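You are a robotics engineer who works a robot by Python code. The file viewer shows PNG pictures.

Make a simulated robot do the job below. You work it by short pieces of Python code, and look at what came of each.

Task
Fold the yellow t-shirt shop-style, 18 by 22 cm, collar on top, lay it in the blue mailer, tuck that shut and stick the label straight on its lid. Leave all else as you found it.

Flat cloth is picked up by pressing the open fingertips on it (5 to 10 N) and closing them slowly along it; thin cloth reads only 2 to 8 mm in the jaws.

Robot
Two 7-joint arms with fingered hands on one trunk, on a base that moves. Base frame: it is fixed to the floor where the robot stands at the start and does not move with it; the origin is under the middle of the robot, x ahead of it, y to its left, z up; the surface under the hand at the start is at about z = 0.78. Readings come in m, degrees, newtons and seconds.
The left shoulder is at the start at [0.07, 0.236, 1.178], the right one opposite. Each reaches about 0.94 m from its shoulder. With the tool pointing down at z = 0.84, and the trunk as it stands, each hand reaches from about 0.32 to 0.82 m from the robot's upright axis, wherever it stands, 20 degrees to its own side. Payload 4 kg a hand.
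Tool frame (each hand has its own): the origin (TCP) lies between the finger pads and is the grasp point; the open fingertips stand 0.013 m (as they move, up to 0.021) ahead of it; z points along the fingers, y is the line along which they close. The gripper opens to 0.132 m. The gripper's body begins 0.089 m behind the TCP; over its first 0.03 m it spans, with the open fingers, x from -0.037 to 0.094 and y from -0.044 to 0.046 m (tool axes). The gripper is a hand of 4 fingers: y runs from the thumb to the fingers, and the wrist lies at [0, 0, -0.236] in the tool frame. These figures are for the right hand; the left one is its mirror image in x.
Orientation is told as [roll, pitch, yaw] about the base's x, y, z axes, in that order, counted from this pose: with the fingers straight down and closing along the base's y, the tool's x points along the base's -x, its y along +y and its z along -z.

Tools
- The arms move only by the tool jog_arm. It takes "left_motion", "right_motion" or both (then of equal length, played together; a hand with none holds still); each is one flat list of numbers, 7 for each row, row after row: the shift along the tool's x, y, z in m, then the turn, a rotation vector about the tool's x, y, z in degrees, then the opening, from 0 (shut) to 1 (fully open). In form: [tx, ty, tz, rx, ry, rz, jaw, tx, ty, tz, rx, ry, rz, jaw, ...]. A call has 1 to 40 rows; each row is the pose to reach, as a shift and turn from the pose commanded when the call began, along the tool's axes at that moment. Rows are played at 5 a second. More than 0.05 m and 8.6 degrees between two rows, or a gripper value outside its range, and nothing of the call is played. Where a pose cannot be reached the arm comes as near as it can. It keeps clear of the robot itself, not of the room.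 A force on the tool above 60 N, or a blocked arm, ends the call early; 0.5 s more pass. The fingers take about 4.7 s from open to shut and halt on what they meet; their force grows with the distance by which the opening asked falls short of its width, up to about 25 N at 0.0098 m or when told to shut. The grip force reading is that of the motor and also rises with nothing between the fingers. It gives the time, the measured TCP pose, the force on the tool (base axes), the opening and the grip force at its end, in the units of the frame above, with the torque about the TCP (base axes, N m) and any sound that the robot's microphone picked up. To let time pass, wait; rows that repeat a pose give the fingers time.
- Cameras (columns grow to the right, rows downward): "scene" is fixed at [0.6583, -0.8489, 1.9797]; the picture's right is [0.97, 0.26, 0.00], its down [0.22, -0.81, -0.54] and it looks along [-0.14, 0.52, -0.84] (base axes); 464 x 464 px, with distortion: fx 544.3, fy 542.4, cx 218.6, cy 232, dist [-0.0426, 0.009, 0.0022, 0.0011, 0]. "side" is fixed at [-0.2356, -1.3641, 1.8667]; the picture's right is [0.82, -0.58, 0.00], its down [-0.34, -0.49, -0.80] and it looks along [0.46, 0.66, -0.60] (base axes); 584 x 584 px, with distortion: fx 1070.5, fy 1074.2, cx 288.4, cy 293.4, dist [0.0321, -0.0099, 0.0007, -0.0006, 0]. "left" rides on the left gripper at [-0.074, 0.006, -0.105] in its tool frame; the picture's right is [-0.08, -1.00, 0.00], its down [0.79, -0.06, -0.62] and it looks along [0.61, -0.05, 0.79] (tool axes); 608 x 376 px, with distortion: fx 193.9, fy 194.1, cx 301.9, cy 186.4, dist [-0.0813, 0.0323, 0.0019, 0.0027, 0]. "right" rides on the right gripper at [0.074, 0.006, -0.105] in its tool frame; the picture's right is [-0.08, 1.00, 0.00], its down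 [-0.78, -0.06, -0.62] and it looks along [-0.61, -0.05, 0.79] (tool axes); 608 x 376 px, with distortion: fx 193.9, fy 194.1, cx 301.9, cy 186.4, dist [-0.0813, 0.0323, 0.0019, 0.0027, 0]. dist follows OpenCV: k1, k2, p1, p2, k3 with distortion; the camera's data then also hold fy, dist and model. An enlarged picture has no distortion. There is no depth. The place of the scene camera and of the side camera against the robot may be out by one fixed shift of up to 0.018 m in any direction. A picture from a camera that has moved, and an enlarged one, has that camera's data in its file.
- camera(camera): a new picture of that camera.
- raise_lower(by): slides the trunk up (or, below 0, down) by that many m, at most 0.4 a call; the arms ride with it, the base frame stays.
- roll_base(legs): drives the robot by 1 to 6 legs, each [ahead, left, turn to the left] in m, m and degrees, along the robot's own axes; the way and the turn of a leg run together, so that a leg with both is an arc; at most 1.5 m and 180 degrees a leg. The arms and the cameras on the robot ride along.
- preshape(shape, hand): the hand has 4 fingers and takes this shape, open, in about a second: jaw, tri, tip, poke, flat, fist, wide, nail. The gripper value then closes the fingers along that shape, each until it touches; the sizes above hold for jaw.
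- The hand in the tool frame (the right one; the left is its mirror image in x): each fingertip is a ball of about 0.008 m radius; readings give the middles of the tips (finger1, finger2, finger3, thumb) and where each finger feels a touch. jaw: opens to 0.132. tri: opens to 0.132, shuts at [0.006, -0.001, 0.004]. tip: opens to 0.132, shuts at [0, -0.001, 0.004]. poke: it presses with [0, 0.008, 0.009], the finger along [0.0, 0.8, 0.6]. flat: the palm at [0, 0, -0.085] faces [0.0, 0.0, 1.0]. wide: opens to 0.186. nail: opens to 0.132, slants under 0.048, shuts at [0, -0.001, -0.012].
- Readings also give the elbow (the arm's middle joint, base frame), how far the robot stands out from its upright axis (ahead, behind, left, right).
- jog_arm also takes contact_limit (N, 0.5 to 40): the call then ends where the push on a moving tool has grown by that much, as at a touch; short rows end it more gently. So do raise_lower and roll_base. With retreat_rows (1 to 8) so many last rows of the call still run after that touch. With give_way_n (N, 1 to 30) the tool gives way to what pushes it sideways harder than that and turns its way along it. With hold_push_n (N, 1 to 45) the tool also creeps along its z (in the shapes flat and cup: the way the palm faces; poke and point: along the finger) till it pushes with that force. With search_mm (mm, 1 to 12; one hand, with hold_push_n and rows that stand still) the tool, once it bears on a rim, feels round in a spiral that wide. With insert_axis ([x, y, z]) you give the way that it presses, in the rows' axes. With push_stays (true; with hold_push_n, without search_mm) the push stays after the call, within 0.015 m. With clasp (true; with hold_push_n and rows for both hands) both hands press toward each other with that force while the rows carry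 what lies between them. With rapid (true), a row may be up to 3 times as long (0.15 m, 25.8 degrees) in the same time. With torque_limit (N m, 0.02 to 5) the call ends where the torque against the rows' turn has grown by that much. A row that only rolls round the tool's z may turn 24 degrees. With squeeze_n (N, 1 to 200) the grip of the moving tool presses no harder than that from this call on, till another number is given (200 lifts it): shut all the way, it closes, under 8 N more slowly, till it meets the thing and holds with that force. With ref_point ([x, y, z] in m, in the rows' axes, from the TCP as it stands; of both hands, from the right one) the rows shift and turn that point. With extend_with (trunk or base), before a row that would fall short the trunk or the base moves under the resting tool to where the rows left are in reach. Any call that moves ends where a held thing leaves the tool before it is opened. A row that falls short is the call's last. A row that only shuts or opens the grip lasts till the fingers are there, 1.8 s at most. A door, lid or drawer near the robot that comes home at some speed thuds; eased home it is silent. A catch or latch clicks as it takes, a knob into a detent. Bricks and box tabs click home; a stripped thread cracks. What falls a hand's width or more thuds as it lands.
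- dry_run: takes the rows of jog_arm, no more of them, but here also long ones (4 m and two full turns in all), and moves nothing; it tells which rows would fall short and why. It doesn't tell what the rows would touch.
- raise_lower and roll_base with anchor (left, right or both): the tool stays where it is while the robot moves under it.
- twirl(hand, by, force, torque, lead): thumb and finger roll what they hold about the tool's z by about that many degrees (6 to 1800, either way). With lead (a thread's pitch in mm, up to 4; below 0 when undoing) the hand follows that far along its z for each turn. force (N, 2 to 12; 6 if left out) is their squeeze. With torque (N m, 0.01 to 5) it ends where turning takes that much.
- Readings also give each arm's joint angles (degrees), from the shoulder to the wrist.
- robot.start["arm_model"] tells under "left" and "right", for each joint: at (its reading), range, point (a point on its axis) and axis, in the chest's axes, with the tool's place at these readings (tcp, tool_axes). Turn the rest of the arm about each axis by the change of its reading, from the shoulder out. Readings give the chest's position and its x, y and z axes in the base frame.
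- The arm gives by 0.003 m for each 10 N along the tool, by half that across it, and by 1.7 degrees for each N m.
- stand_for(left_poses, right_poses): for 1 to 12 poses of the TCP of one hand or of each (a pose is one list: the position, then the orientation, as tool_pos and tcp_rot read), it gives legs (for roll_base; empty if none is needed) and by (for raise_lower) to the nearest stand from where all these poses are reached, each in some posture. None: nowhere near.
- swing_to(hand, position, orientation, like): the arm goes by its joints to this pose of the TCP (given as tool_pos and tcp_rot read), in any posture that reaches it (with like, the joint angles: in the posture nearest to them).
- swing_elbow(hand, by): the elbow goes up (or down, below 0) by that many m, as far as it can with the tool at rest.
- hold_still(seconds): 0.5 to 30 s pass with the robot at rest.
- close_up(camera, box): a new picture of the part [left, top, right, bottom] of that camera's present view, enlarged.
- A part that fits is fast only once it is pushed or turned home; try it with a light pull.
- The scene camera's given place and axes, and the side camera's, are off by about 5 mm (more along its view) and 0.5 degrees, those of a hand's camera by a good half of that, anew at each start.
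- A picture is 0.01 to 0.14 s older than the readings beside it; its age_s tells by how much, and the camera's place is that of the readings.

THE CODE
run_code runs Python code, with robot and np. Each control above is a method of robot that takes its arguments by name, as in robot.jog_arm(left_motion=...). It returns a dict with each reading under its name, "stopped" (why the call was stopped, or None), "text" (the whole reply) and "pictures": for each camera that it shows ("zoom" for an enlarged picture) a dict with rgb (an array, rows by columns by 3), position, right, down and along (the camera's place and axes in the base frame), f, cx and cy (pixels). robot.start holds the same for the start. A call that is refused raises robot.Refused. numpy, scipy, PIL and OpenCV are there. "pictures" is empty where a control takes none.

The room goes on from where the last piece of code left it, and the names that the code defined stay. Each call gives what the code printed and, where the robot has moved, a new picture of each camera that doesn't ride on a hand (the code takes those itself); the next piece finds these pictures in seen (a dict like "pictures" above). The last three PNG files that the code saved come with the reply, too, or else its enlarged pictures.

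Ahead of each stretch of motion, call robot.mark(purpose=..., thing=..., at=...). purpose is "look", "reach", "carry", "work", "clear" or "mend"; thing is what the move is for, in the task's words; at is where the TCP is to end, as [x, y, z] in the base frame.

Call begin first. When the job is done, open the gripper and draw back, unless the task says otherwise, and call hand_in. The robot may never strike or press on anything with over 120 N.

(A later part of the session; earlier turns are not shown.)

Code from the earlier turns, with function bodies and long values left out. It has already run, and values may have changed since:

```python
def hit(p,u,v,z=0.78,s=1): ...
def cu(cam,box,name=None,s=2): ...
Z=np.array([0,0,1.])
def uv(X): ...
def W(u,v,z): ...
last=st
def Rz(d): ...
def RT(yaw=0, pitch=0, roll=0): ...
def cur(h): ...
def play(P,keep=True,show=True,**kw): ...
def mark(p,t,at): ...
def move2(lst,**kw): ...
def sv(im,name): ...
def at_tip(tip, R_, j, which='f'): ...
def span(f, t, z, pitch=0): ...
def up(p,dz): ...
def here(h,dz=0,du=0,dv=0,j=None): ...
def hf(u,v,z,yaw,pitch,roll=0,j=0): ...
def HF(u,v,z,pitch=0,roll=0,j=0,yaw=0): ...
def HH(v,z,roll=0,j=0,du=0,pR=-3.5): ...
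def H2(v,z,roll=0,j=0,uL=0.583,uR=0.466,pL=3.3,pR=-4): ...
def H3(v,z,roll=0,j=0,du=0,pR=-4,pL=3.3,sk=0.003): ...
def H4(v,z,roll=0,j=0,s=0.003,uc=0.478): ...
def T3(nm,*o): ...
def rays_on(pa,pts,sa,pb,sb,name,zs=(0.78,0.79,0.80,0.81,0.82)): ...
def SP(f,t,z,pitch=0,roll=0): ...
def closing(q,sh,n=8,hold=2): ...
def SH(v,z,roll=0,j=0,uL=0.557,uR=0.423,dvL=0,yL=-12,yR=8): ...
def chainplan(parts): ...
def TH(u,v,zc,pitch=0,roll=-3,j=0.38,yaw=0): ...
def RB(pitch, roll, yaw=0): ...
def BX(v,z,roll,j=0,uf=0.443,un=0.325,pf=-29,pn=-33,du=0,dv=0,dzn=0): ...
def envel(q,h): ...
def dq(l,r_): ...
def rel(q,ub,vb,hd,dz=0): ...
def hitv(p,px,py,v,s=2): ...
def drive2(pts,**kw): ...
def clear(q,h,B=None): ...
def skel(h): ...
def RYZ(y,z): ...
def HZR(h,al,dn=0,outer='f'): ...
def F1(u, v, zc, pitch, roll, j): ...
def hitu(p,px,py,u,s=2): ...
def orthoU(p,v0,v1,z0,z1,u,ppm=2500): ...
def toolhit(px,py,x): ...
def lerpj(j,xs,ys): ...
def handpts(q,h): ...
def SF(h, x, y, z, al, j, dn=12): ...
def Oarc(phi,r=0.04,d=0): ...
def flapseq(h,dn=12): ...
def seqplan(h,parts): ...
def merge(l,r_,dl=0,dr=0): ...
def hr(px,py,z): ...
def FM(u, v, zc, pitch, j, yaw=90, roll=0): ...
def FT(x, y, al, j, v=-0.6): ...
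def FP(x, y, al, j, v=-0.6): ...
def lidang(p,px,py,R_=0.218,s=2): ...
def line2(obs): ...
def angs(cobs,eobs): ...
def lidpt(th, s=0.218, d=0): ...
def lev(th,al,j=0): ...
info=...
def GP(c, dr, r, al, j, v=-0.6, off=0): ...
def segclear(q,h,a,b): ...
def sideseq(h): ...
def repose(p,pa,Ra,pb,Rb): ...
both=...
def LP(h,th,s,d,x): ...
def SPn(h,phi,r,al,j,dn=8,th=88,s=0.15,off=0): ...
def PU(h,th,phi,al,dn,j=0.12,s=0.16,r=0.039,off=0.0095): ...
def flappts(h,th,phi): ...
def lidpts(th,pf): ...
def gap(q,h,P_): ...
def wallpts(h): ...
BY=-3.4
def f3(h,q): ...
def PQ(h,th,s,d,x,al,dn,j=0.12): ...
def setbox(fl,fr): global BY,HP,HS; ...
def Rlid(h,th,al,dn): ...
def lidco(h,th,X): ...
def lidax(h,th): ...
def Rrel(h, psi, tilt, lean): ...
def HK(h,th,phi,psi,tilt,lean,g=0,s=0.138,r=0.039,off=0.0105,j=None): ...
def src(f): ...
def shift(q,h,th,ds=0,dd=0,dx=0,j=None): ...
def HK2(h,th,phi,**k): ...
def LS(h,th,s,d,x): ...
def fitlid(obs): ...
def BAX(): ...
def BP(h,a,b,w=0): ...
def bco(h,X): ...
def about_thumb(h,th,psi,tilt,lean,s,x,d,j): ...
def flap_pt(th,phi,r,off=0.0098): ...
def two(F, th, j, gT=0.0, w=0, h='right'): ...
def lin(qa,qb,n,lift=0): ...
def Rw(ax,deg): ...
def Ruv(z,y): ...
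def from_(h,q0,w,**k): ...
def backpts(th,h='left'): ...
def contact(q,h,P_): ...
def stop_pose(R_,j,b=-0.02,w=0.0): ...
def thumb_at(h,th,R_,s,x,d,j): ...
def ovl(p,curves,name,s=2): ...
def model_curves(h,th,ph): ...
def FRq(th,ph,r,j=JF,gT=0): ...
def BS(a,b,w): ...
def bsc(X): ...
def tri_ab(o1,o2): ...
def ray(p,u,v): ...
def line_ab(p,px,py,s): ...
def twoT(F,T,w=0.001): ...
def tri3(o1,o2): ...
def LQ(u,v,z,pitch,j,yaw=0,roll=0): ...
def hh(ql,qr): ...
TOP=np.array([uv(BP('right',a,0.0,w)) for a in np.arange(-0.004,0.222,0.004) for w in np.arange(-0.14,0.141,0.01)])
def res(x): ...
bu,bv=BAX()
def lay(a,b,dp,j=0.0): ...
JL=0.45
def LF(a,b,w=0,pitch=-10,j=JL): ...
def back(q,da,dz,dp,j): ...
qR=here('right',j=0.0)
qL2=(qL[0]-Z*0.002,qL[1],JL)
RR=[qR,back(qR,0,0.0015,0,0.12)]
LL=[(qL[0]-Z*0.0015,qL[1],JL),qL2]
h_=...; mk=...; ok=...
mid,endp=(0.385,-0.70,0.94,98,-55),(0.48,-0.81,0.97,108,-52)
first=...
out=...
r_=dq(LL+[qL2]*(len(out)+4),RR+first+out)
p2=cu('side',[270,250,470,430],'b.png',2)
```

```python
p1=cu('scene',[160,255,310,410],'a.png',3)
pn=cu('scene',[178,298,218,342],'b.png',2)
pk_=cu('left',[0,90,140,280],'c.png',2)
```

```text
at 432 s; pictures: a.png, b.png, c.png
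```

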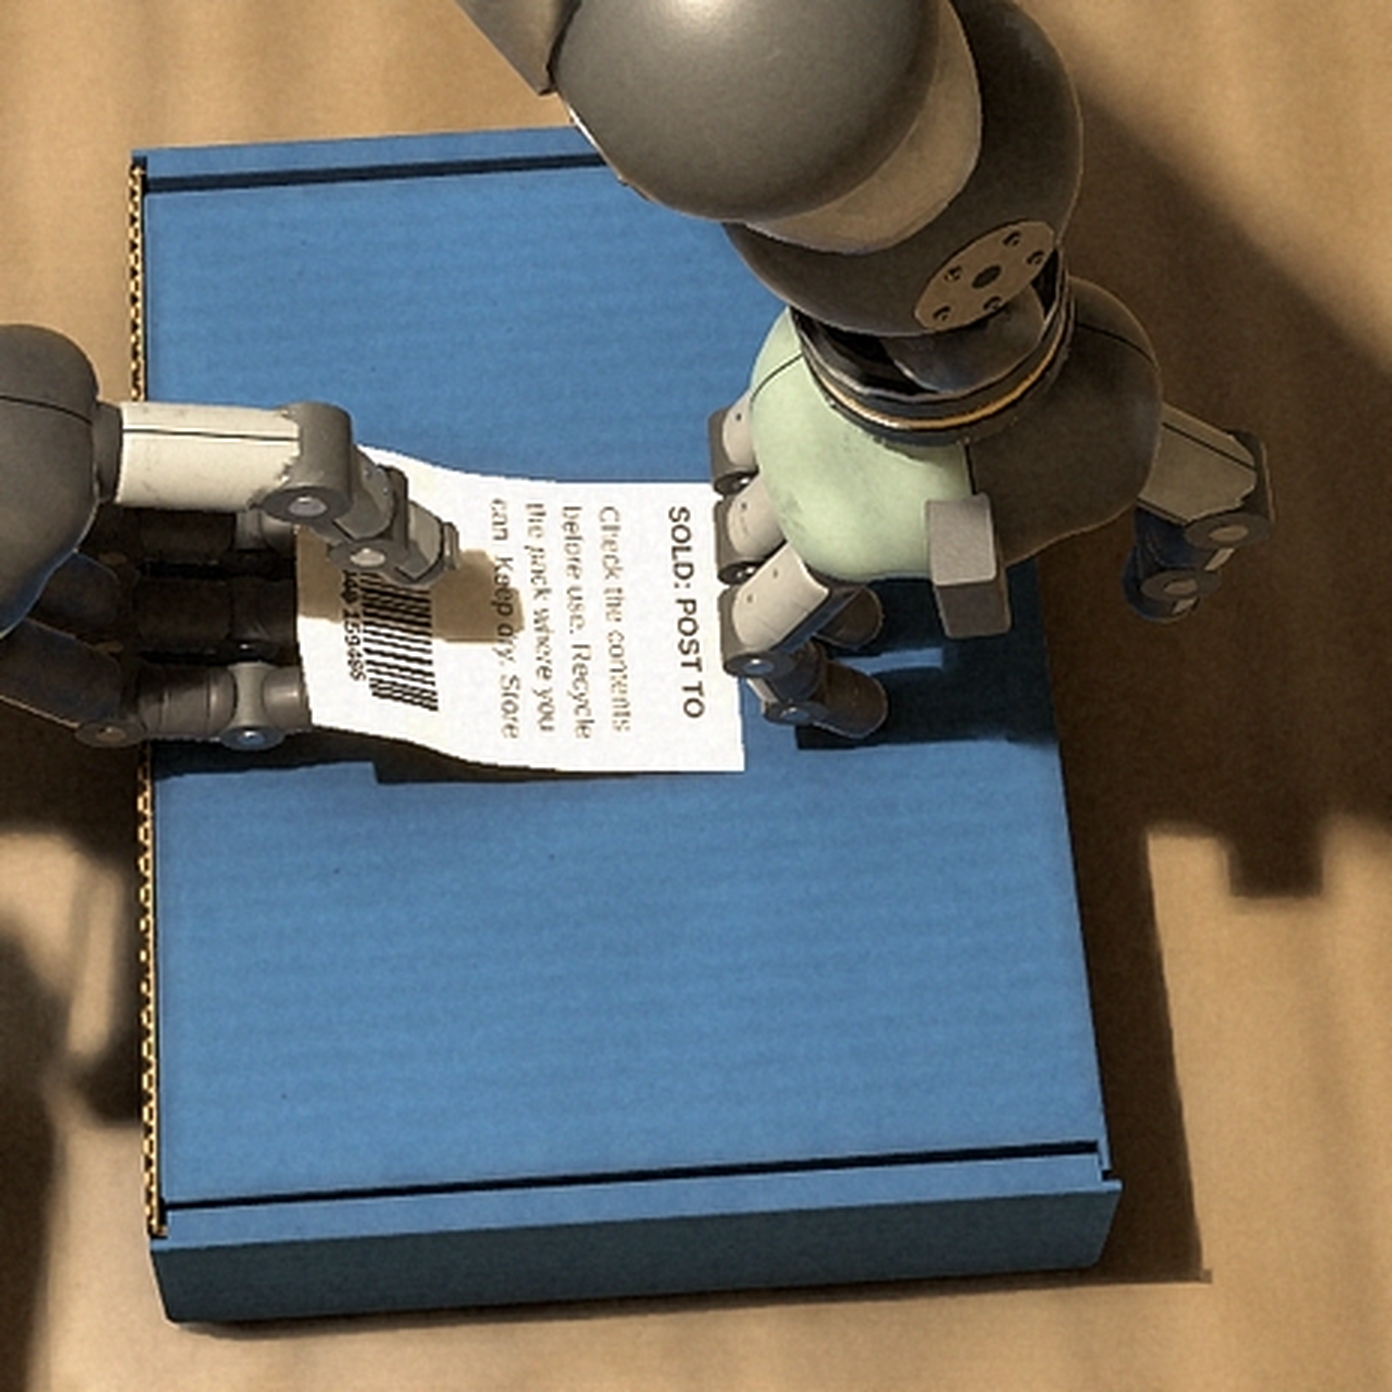

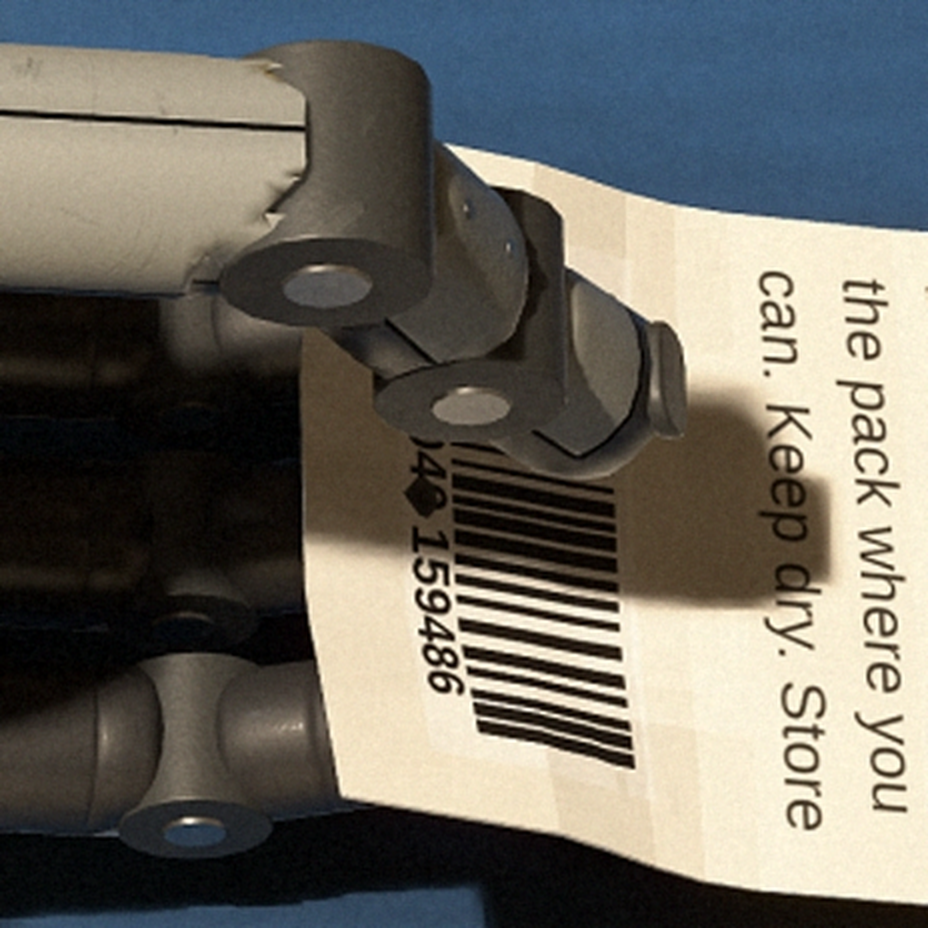

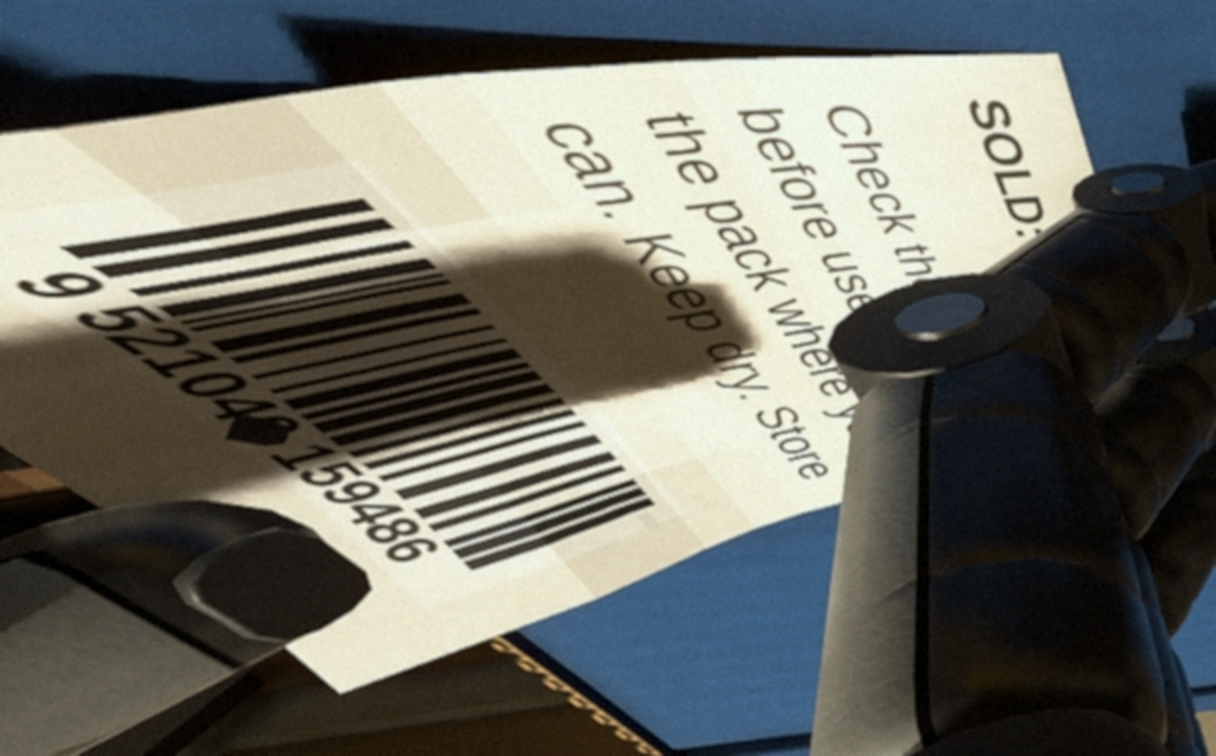

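```python
Cb=[uv(hit(p1,x,y,0.849,3)) for x,y in [(133,151),(150,1246),(1121,1182)]]
print(Cb,'side yaw',np.degrees(np.arctan2(*(Cb[2]-Cb[1])[[1,0]]))); setbox(Cb[0],Cb[1]); bu,bv=BAX()
print('centre',uv(BS(0.108,0,0)))
X,e=tri3((p1,744,770,3),(p2,564,549,2)); FRn=bsc(W(*X)); print('FR',FRn,e)
FLn=bsc(hit(p2,325,441,X[2],2)); FR2=bsc(hit(p2,564,549,X[2],2)); print('FL',FLn,FR2,'yaw(side cam)',np.degrees(np.arctan2(FLn[0]-FR2[0],FLn[2]-FR2[2])))
A=bsc(hit(p1,736,680,X[2],3)); print('yaw(scene)',np.degrees(np.arctan2(A[0]-FRn[0],A[2]-FRn[2])))
print('left cam FL',bsc(hit(pk_,1059,53,X[2],2)))
X,e=tri3((pn,424,497,2),(pk_,258,430,2)); print('bond',bsc(W(*X)),e)
q=cur('right'); print('right f2',bco('right',q[0]+q[1]@np.array([0,0.0187,0.0056])),'pad',bco('right',q[0]+q[1]@np.array([0,0.0122,0.0054])))
q=cur('left'); print('left f2',bco('left',q[0]+q[1]@np.array([0,0.038,0.0053])))
```

```text
[array([ 0.2686, -0.4023,  0.849 ]), array([ 0.256 , -0.6878,  0.849 ]), array([ 0.4807, -0.6964,  0.849 ])] side yaw -2.1928549287920145
-2.5178683701108056 {'left': array([ 0.4881, -0.4238]), 'right': array([ 0.4767, -0.6846])}
centre [ 0.3745 -0.5495  0.851 ]
FR [ 0.0746 -0.0018 -0.0368] 0.0003
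FL [ 0.0742 -0.0018  0.0381] [ 0.0746 -0.0018 -0.0366] yaw(side cam) -0.2598206799928729
yaw(scene) 0.10667992347626659
left cam FL [ 0.0759 -0.0018  0.0328]
bond [ 0.167   0.0296 -0.0009] 0.0031
right f2 [0.1744 0.0175 0.0058] pad [0.171  0.023  0.0057]
left f2 [ 0.0492  0.001  -0.0081]
at 432 s; pictures: none, as the robot has not moved
```

```python
qL=here('left',j=JL); WL=-0.006
steps=[(0.050,0.008,-9,0.48),(0.056,0.012,-7.5,0.52),(0.062,0.014,-6,0.56),(0.068,0.015,-4.5,0.60),(0.074,0.016,-3,0.64),(0.079,0.016,-2,0.68),(0.083,0.016,-1,0.72),(0.086,0.015,0,0.76),(0.088,0.014,1,0.80),(0.089,0.012,1.5,0.83),(0.089,0.009,2,0.85),(0.089,0.006,2,0.85),(0.089,0.004,2,0.85)]
P=[LF(a,b,WL,pitch=p_,j=j) for a,b,p_,j in steps]
qR=here('right',j=0.15)
print([hh(q,qR) for q in P]); print([round(gap(q,'left',TOP)+0.003,3) for q in P])
r_=dq(P,[qR]*len(P)); print(r_)
if r_=='ok':
    mark('mend','label',P[-1][0])
    play({'left':P},show=False)
    print(last['left_fingertips'])
    play({'left':[P[-1]]*7},hold_push_n=9,push_stays=True)
    info('left'); info('right')
    q=cur('left'); print('left f2',bco('left',q[0]+q[1]@np.array(last['left_fingertips'][1])))
    p1=cu('scene',[160,255,310,410],'a.png',2)
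    p2=cu('side',[270,250,470,430],'b.png',2)
    pz=cu('right',[220,40,440,260],'c.png',2)
```

```text
[0.061, 0.06, 0.058, 0.055, 0.052, 0.049, 0.047, 0.046, 0.046, 0.046, 0.047, 0.048, 0.048]
[0.002, 0.006, 0.008, 0.009, 0.01, 0.01, 0.01, 0.009, 0.008, 0.006, 0.003, 0.0, -0.002]
ok
[[-0.0232, 0.0642, 0.0058], [-0.0002, 0.0622, 0.0062], [0.0225, 0.0625, 0.006], [0.0001, -0.065, 0.0038]]
t 437.4 stopped: None
  left uvz [ 0.4561 -0.5583  0.8517] rpyT [ 2.6  0.1 88.1] F [ 2.2 -2.1  9. ] w 0.1118 g 0.0 elb [ 0.2  -0.41  1.2 ] q [  99  -23 -138   32  -66   49  -31]
  right uvz [ 0.3153 -0.5474  0.8876] rpyT [-56.6   0.   85.9] F [1.4 0.4 2.5] w 0.0205 g 0.0 elb [ 0.11 -0.88  0.96] q [  44   32  -75  133  -22 -104  -78]
['left_wrist_torque: [-0.13, 0.56, 0.12]', 'left_fingertips: [[-0.0229, 0.0639, 0.0056], [0.0002, 0.0659, 0.005], [0.0228, 0.0645, 0.0054], [0.0003, -0.0662, 0.0031]]', 'left_touch: [[-0.0215, 0.0694, 0.0127], [0.0023, 0.0692, 0.0129], [0.0244, 0.0678, 0.0128], -]']
['right_wrist_torque: [-0.18, 0.45, -0.01]', 'right_fingertips: [[0.0229, 0.0177, 0.0048], [-0.0003, 0.0187, 0.0056], [-0.0239, 0.0175, 0.005], [-0.0001, -0.0198, 0.0033]]', 'right_touch: [-, [0.0004, 0.011, 0.0047], -, -]']
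left f2 [ 0.0922 -0.0013 -0.0052]
at 437 s; pictures: scene, side, a.png, b.png, c.png
```

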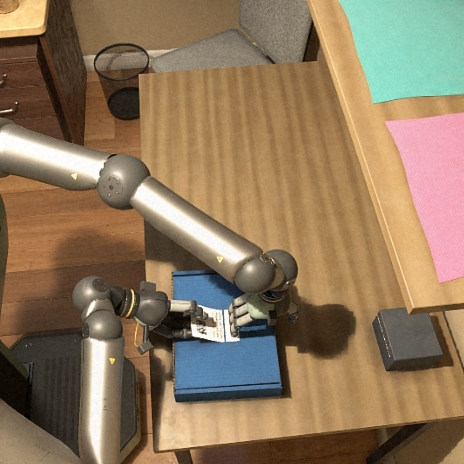

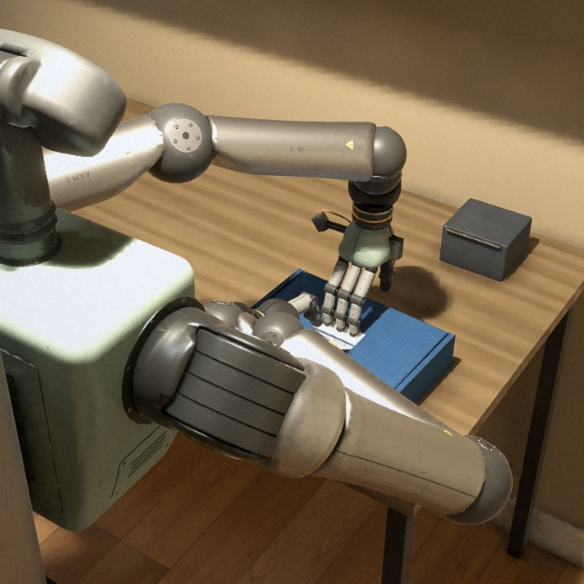

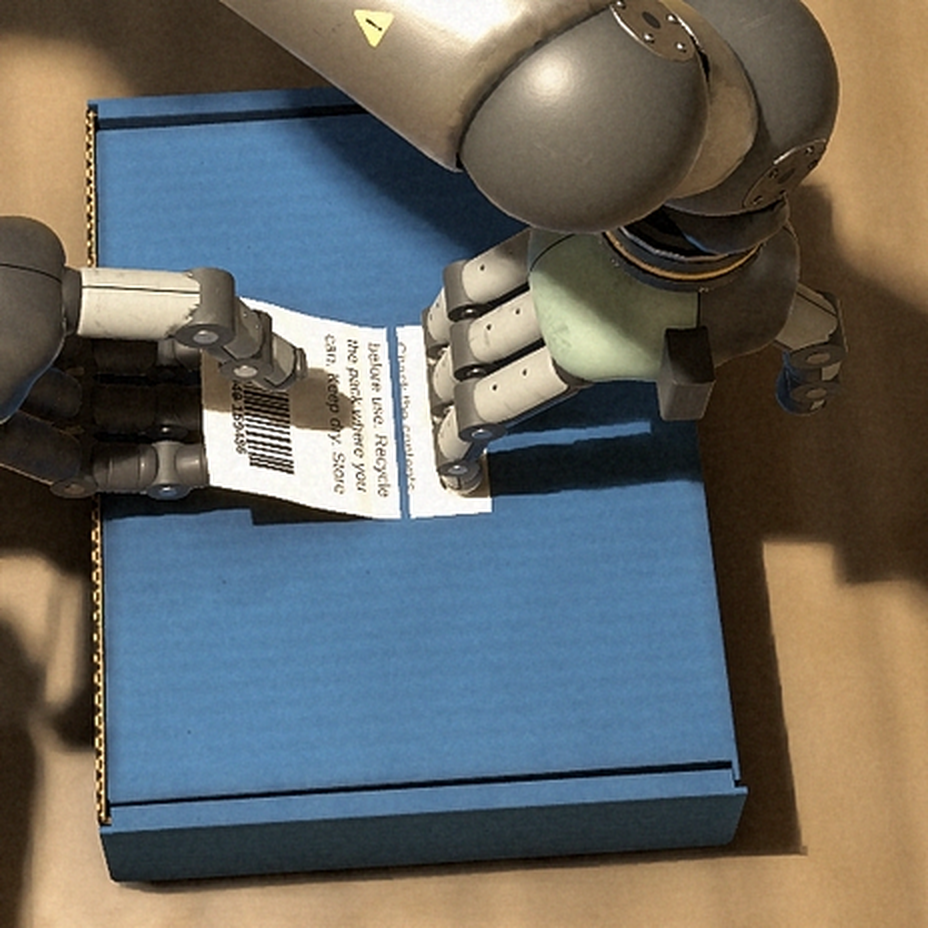

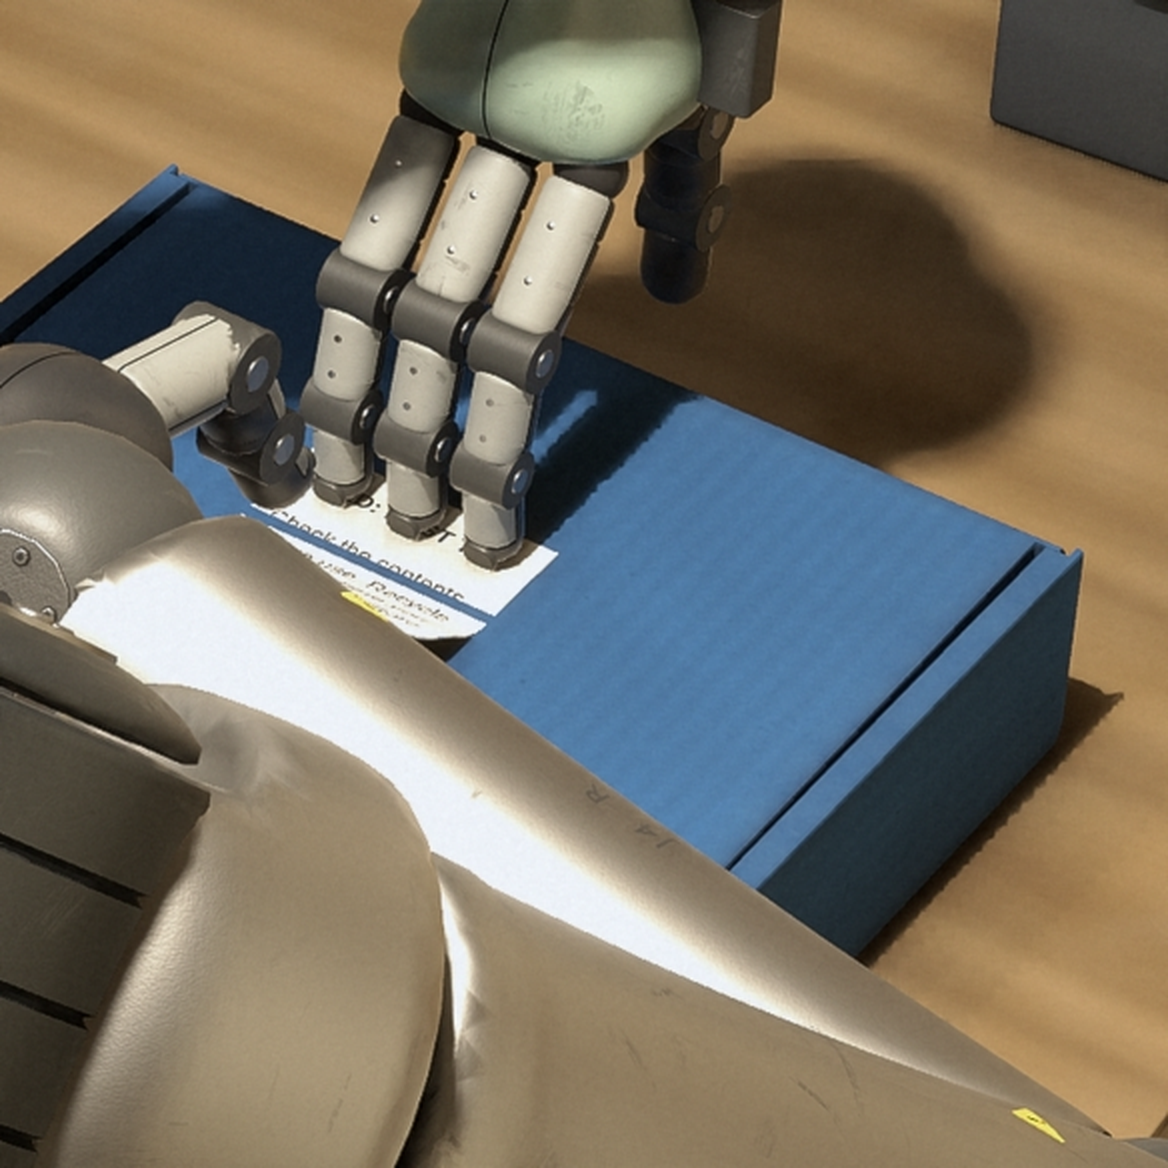

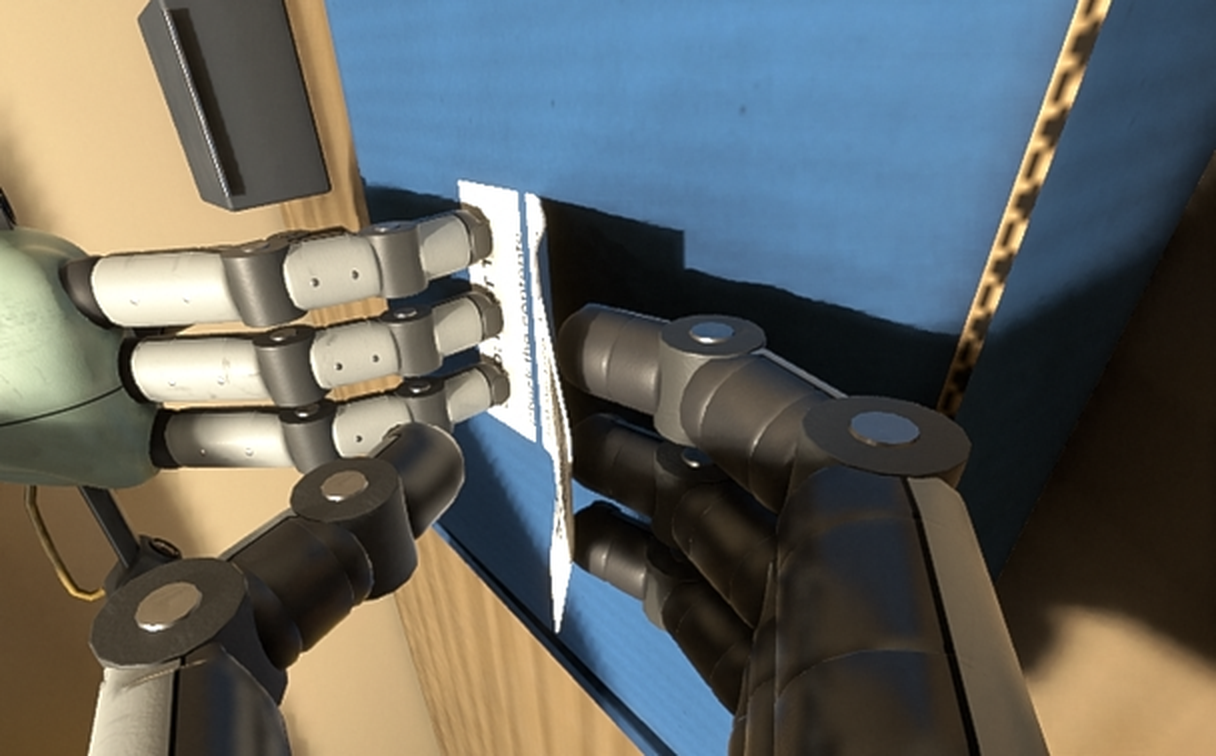

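```python
pn=cu('scene',[186,300,250,348],'a.png',2)
pk_=cu('left',[0,60,260,280],'b.png',2)
ps=cu('side',[305,315,370,360],'c.png',2)
```

```text
at 437 s; pictures: a.png, b.png, c.png
```

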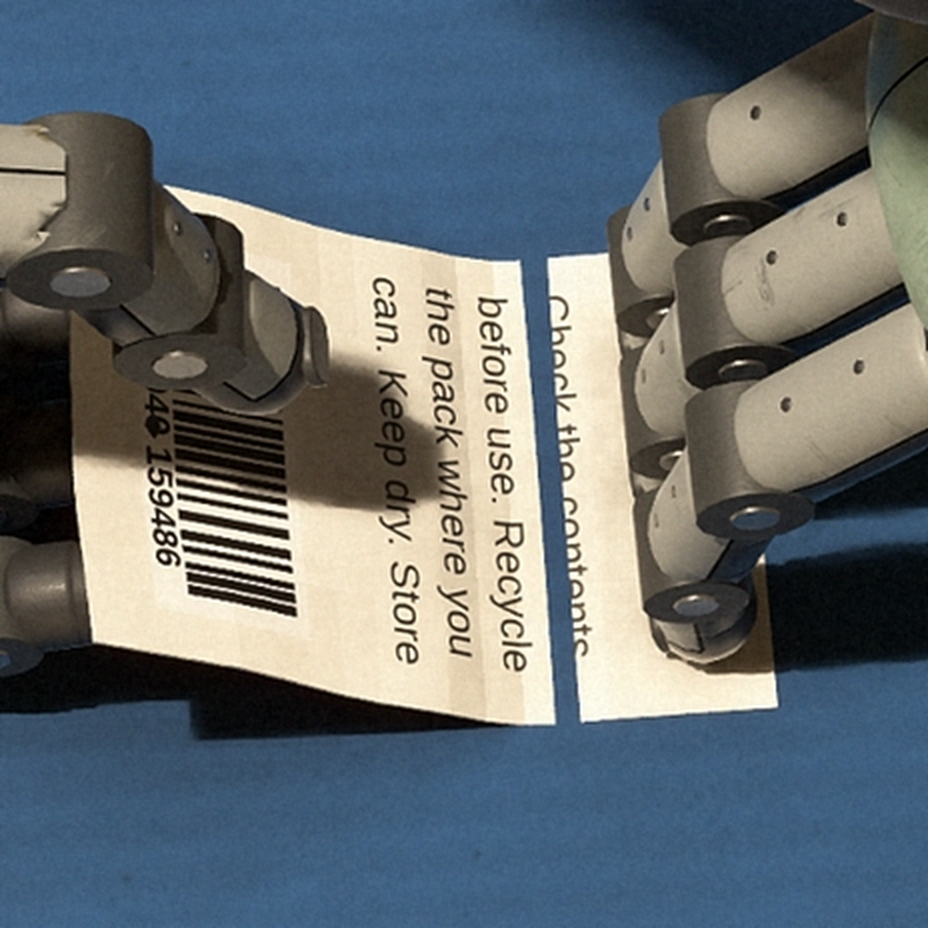

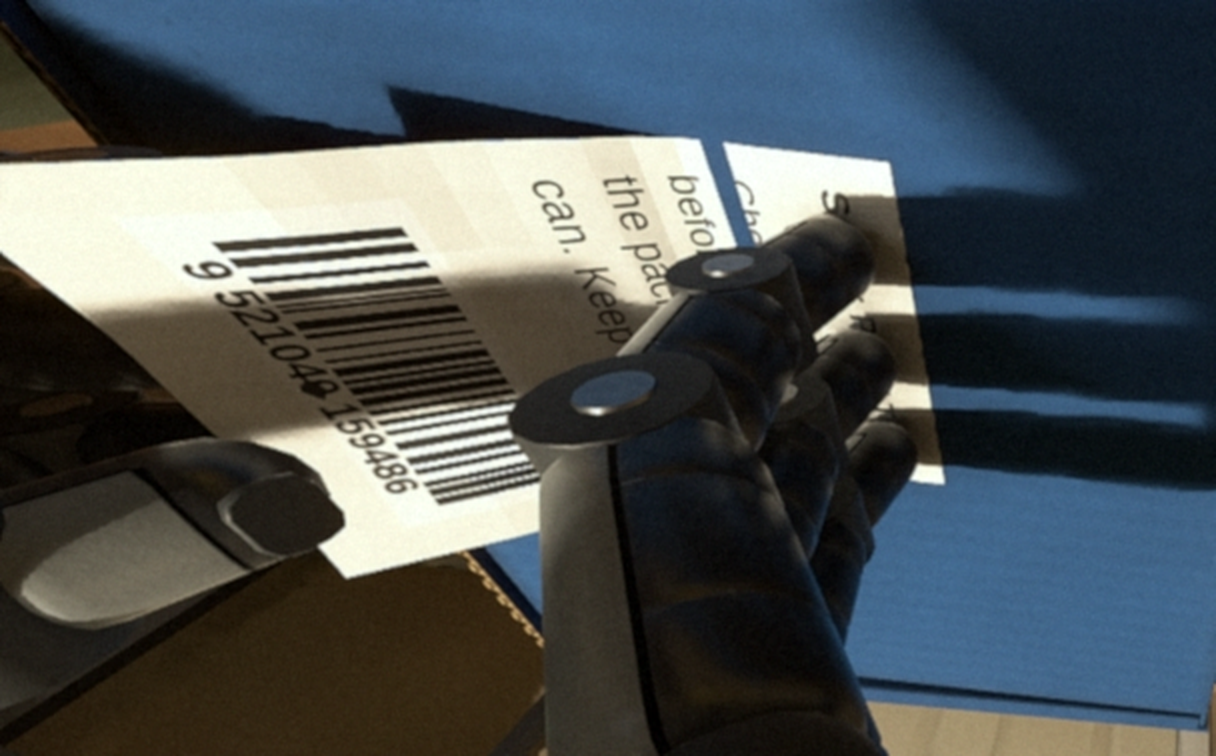

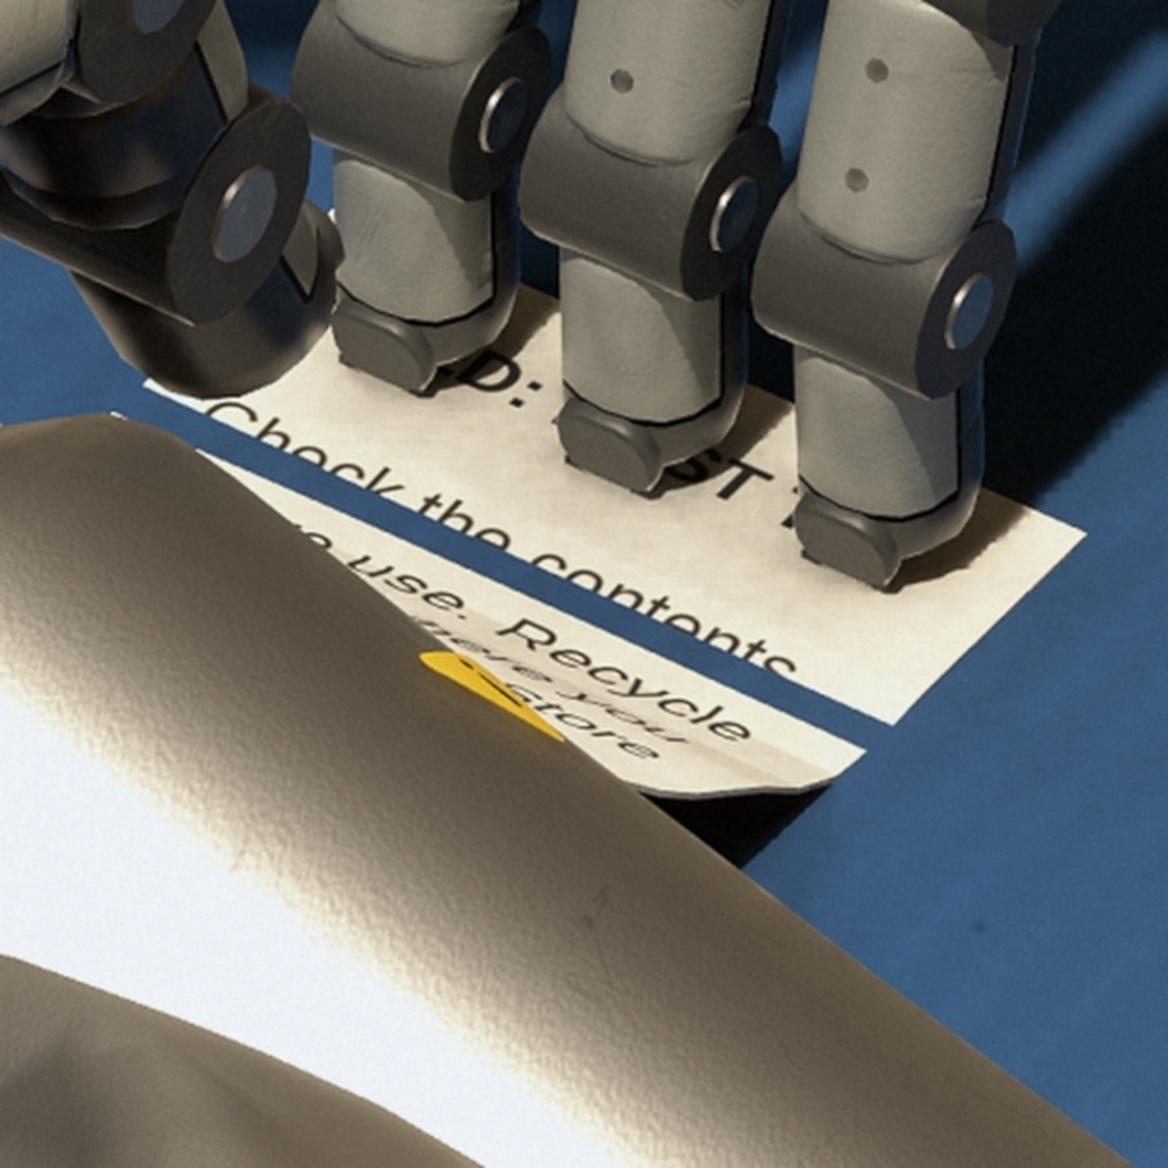

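```python
qR=here('right',j=0.15); f2=np.array([0,0.0187,0.0056]); X0=qR[0]+qR[1]@f2
def roll(da,dz,dp,j=0.15):
    R_=Rw(bv,dp)@qR[1]; return (X0-bu*da+Z*dz-R_@f2,R_,j)
P=[roll(*x) for x in [(0.001,-0.001,3),(0.003,-0.003,6),(0.005,-0.0045,9),(0.008,-0.005,11),(0.011,-0.005,12),(0.015,-0.005,12),(0.019,-0.005,12),(0.024,-0.005,12)]]
print([round(gap(q,'right',TOP)+0.003,3) for q in P])
r_=dq([here('left')]*len(P),P); print(r_)
if r_=='ok':
    mark('mend','label',P[-1][0])
    play({'right':P},contact_limit=6.5)
    info('left'); info('right')
    p1=cu('scene',[160,255,310,410],'a.png',2)
    pz=cu('right',[220,40,440,260],'c.png',2)
```

```text
[0.009, 0.009, 0.008, 0.007, 0.007, 0.007, 0.007, 0.007]
ok
t 440.2 stopped: None
  left uvz [ 0.454  -0.5582  0.8514] rpyT [ 3.   0.2 87.8] F [-2.2  0.4  9.3] w 0.1129 g 0.2 elb [ 0.2  -0.41  1.2 ] q [  99  -23 -138   32  -66   50  -31]
  right uvz [ 0.2952 -0.5464  0.8804] rpyT [-44.5   0.1  85.9] F [1.  0.1 2.3] w 0.0205 g 0.1 elb [ 0.06 -0.85  0.9 ] q [  28   26  -59  135   -9 -107 -105]
['left_wrist_torque: [-0.2, 0.58, -0.06]', 'left_fingertips: [[-0.0229, 0.0639, 0.0056], [-0.0002, 0.0646, 0.0057], [0.0228, 0.0645, 0.0054], [0.0003, -0.0662, 0.0031]]', 'left_touch: [[-0.0224, 0.0685, 0.0136], [0.0013, 0.069, 0.013], [0.0245, 0.0689, 0.0127], -]']
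['right_wrist_torque: [-0.14, 0.38, 0.0]', 'right_fingertips: [[0.0229, 0.0177, 0.0048], [0.0006, 0.0175, 0.0051], [-0.0239, 0.0175, 0.005], [-0.0001, -0.0198, 0.0033]]']
at 440 s; pictures: scene, side, a.png, c.png
```

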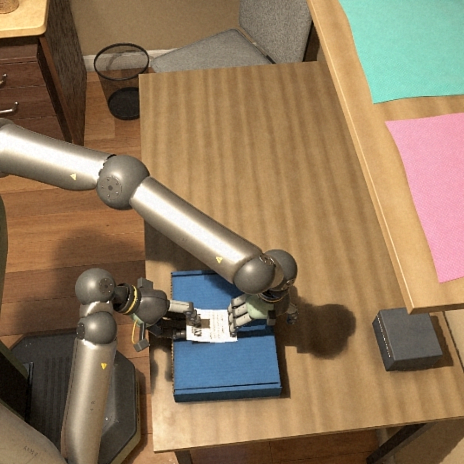

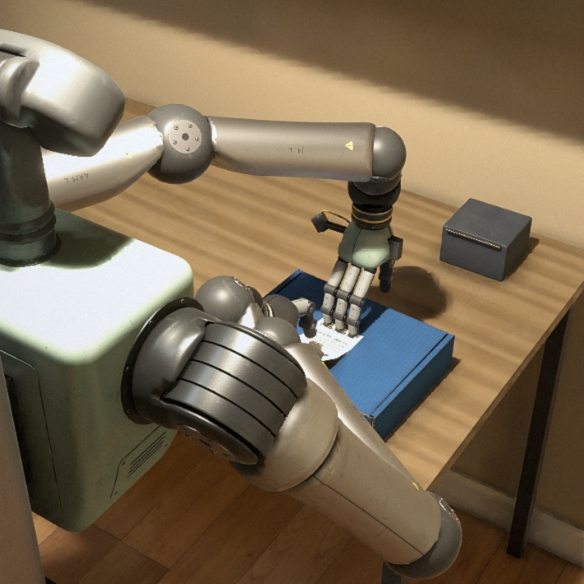

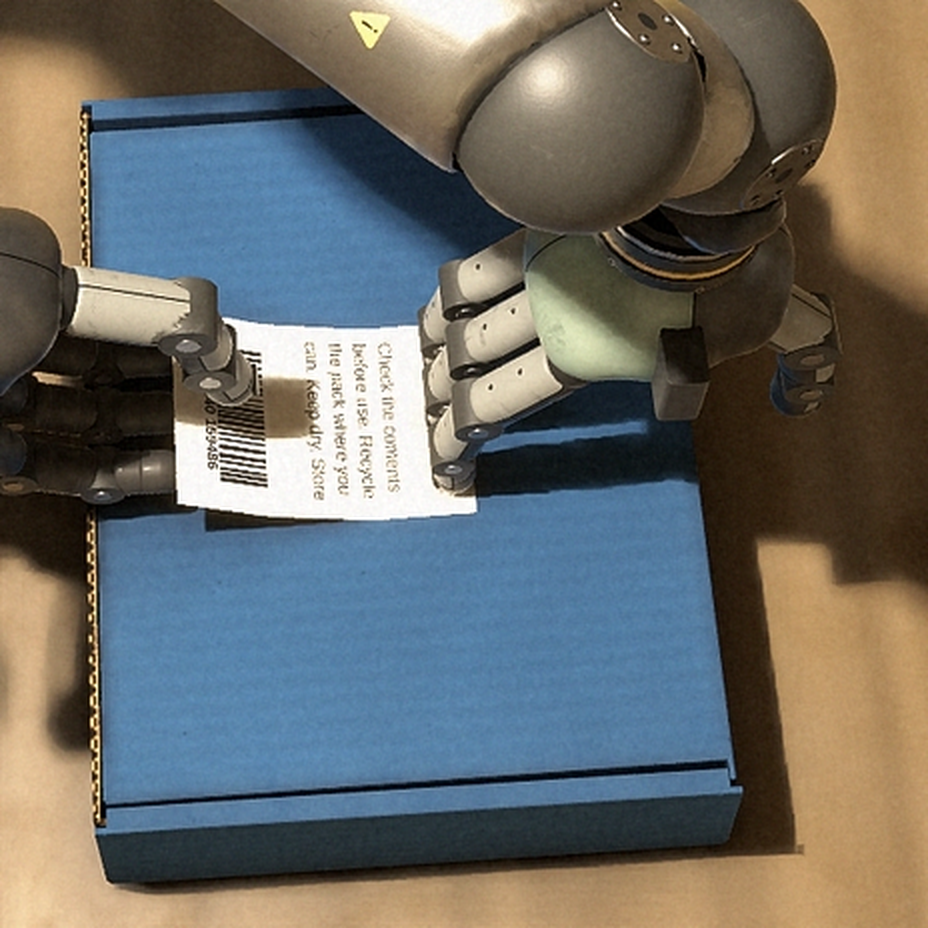

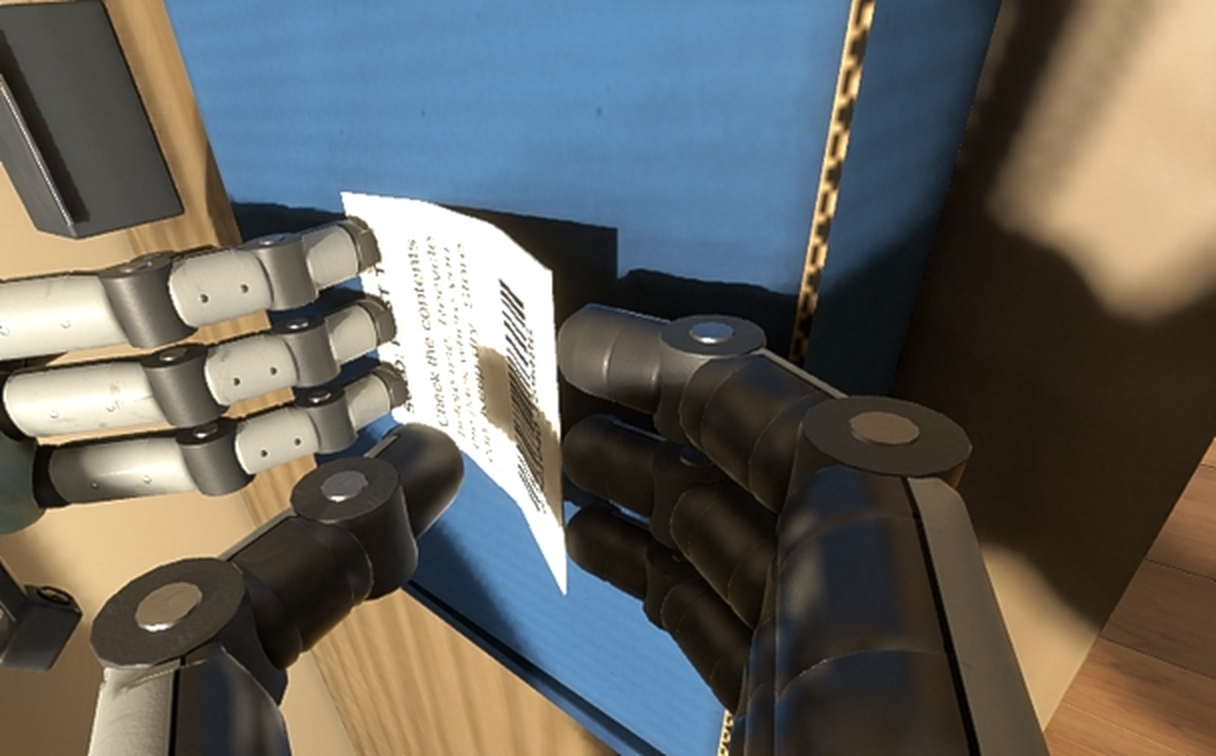

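```python
ok=False
first=[roll(0.031,-0.005,12,0.16),roll(0.038,-0.003,12,0.18)]
for w1,mid,endp in [((0.04,0.018,0.04,10),(0.385,-0.70,0.94,98,-55),(0.48,-0.81,0.97,108,-52)),((0.036,0.02,0.04,8),(0.40,-0.68,0.945,98,-56),(0.52,-0.81,0.97,108,-52)),((0.03,0.025,0.04,6),(0.40,-0.68,0.945,95,-58),(0.52,-0.81,0.97,103,-55))]:
    a=roll(w1[0],w1[1],w1[3],0.22)
    out=from_('right',first[-1],[(a[0]-bv*w1[2],Rw(Z,3)@a[1],0.22),mk(mid,0.4),mk(endp,0.65)],step=0.025)
    P=first+out
    r_=dq([here('left')]*len(P),P); h_=[hh(here('left'),q) for q in P]; print(len(P),r_,min(h_))
    if r_=='ok' and min(h_)>0.04: ok=True; break
print([round(gap(q,'right',TOP)+0.003,3) for q in P]); print([np.round(bco('right',q[0]),3) for q in P[:8]])
if ok:
    mark('clear','label',P[-1][0])
    play({'right':P})
    info('left')
    p1=cu('scene',[160,255,310,410],'a.png',3)
    p2=cu('side',[260,250,470,450],'b.png',2)
    both()
```

```text
19 right hand would fall short: row 6, 7, 8, 16, 17, 18, 19 (row 6: joint 4 at its end (1 is at the shoulder); short by 0.018 m and 1.0 degrees 0.068
20 right hand would fall short: row 6 (row 6: joint 4 at its end (1 is at the shoulder); short by 0.017 m and 1.0 degrees 0.054
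20 ok 0.051
[0.008, 0.013, 0.017, 0.026, 0.034, 0.039, 0.043, 0.045, 0.048, 0.05, 0.052, 0.054, 0.057, 0.059, 0.063, 0.071, 0.081, 0.094, 0.105, 0.111]
[array([0.196, 0.03 , 0.004]), array([0.203, 0.032, 0.004]), array([ 0.203,  0.038, -0.003]), array([ 0.201,  0.05 , -0.019]), array([ 0.197,  0.061, -0.036]), array([ 0.189,  0.068, -0.052]), array([ 0.173,  0.074, -0.065]), array([ 0.153,  0.079, -0.078])]
t 445.8 stopped: None
  left uvz [ 0.457  -0.5577  0.8518] rpyT [ 2.6  0.5 87.9] F [2.2 0.8 9. ] w 0.1123 g 0.1 elb [ 0.2  -0.41  1.2 ] q [  99  -23 -137   32  -66   49  -31]
  right uvz [ 0.5216 -0.8085  0.9697] rpyT [-54.3  10.4  94.8] F [1.1 0.2 2.7] w 0.0851 g 0.0 elb [ 0.09 -0.8   0.9 ] q [  30   11   16  108  -70  -75 -132]
['left_wrist_torque: [-0.37, 0.44, 0.02]', 'left_fingertips: [[-0.0229, 0.0639, 0.0056], [0.001, 0.0638, 0.0053], [0.0234, 0.0633, 0.0059], [0.0003, -0.0653, 0.0028]]', 'left_touch: [-, -, [0.0232, 0.069, 0.0136], -]']
at 446 s; pictures: scene, side, a.png, b.png, h.png
```

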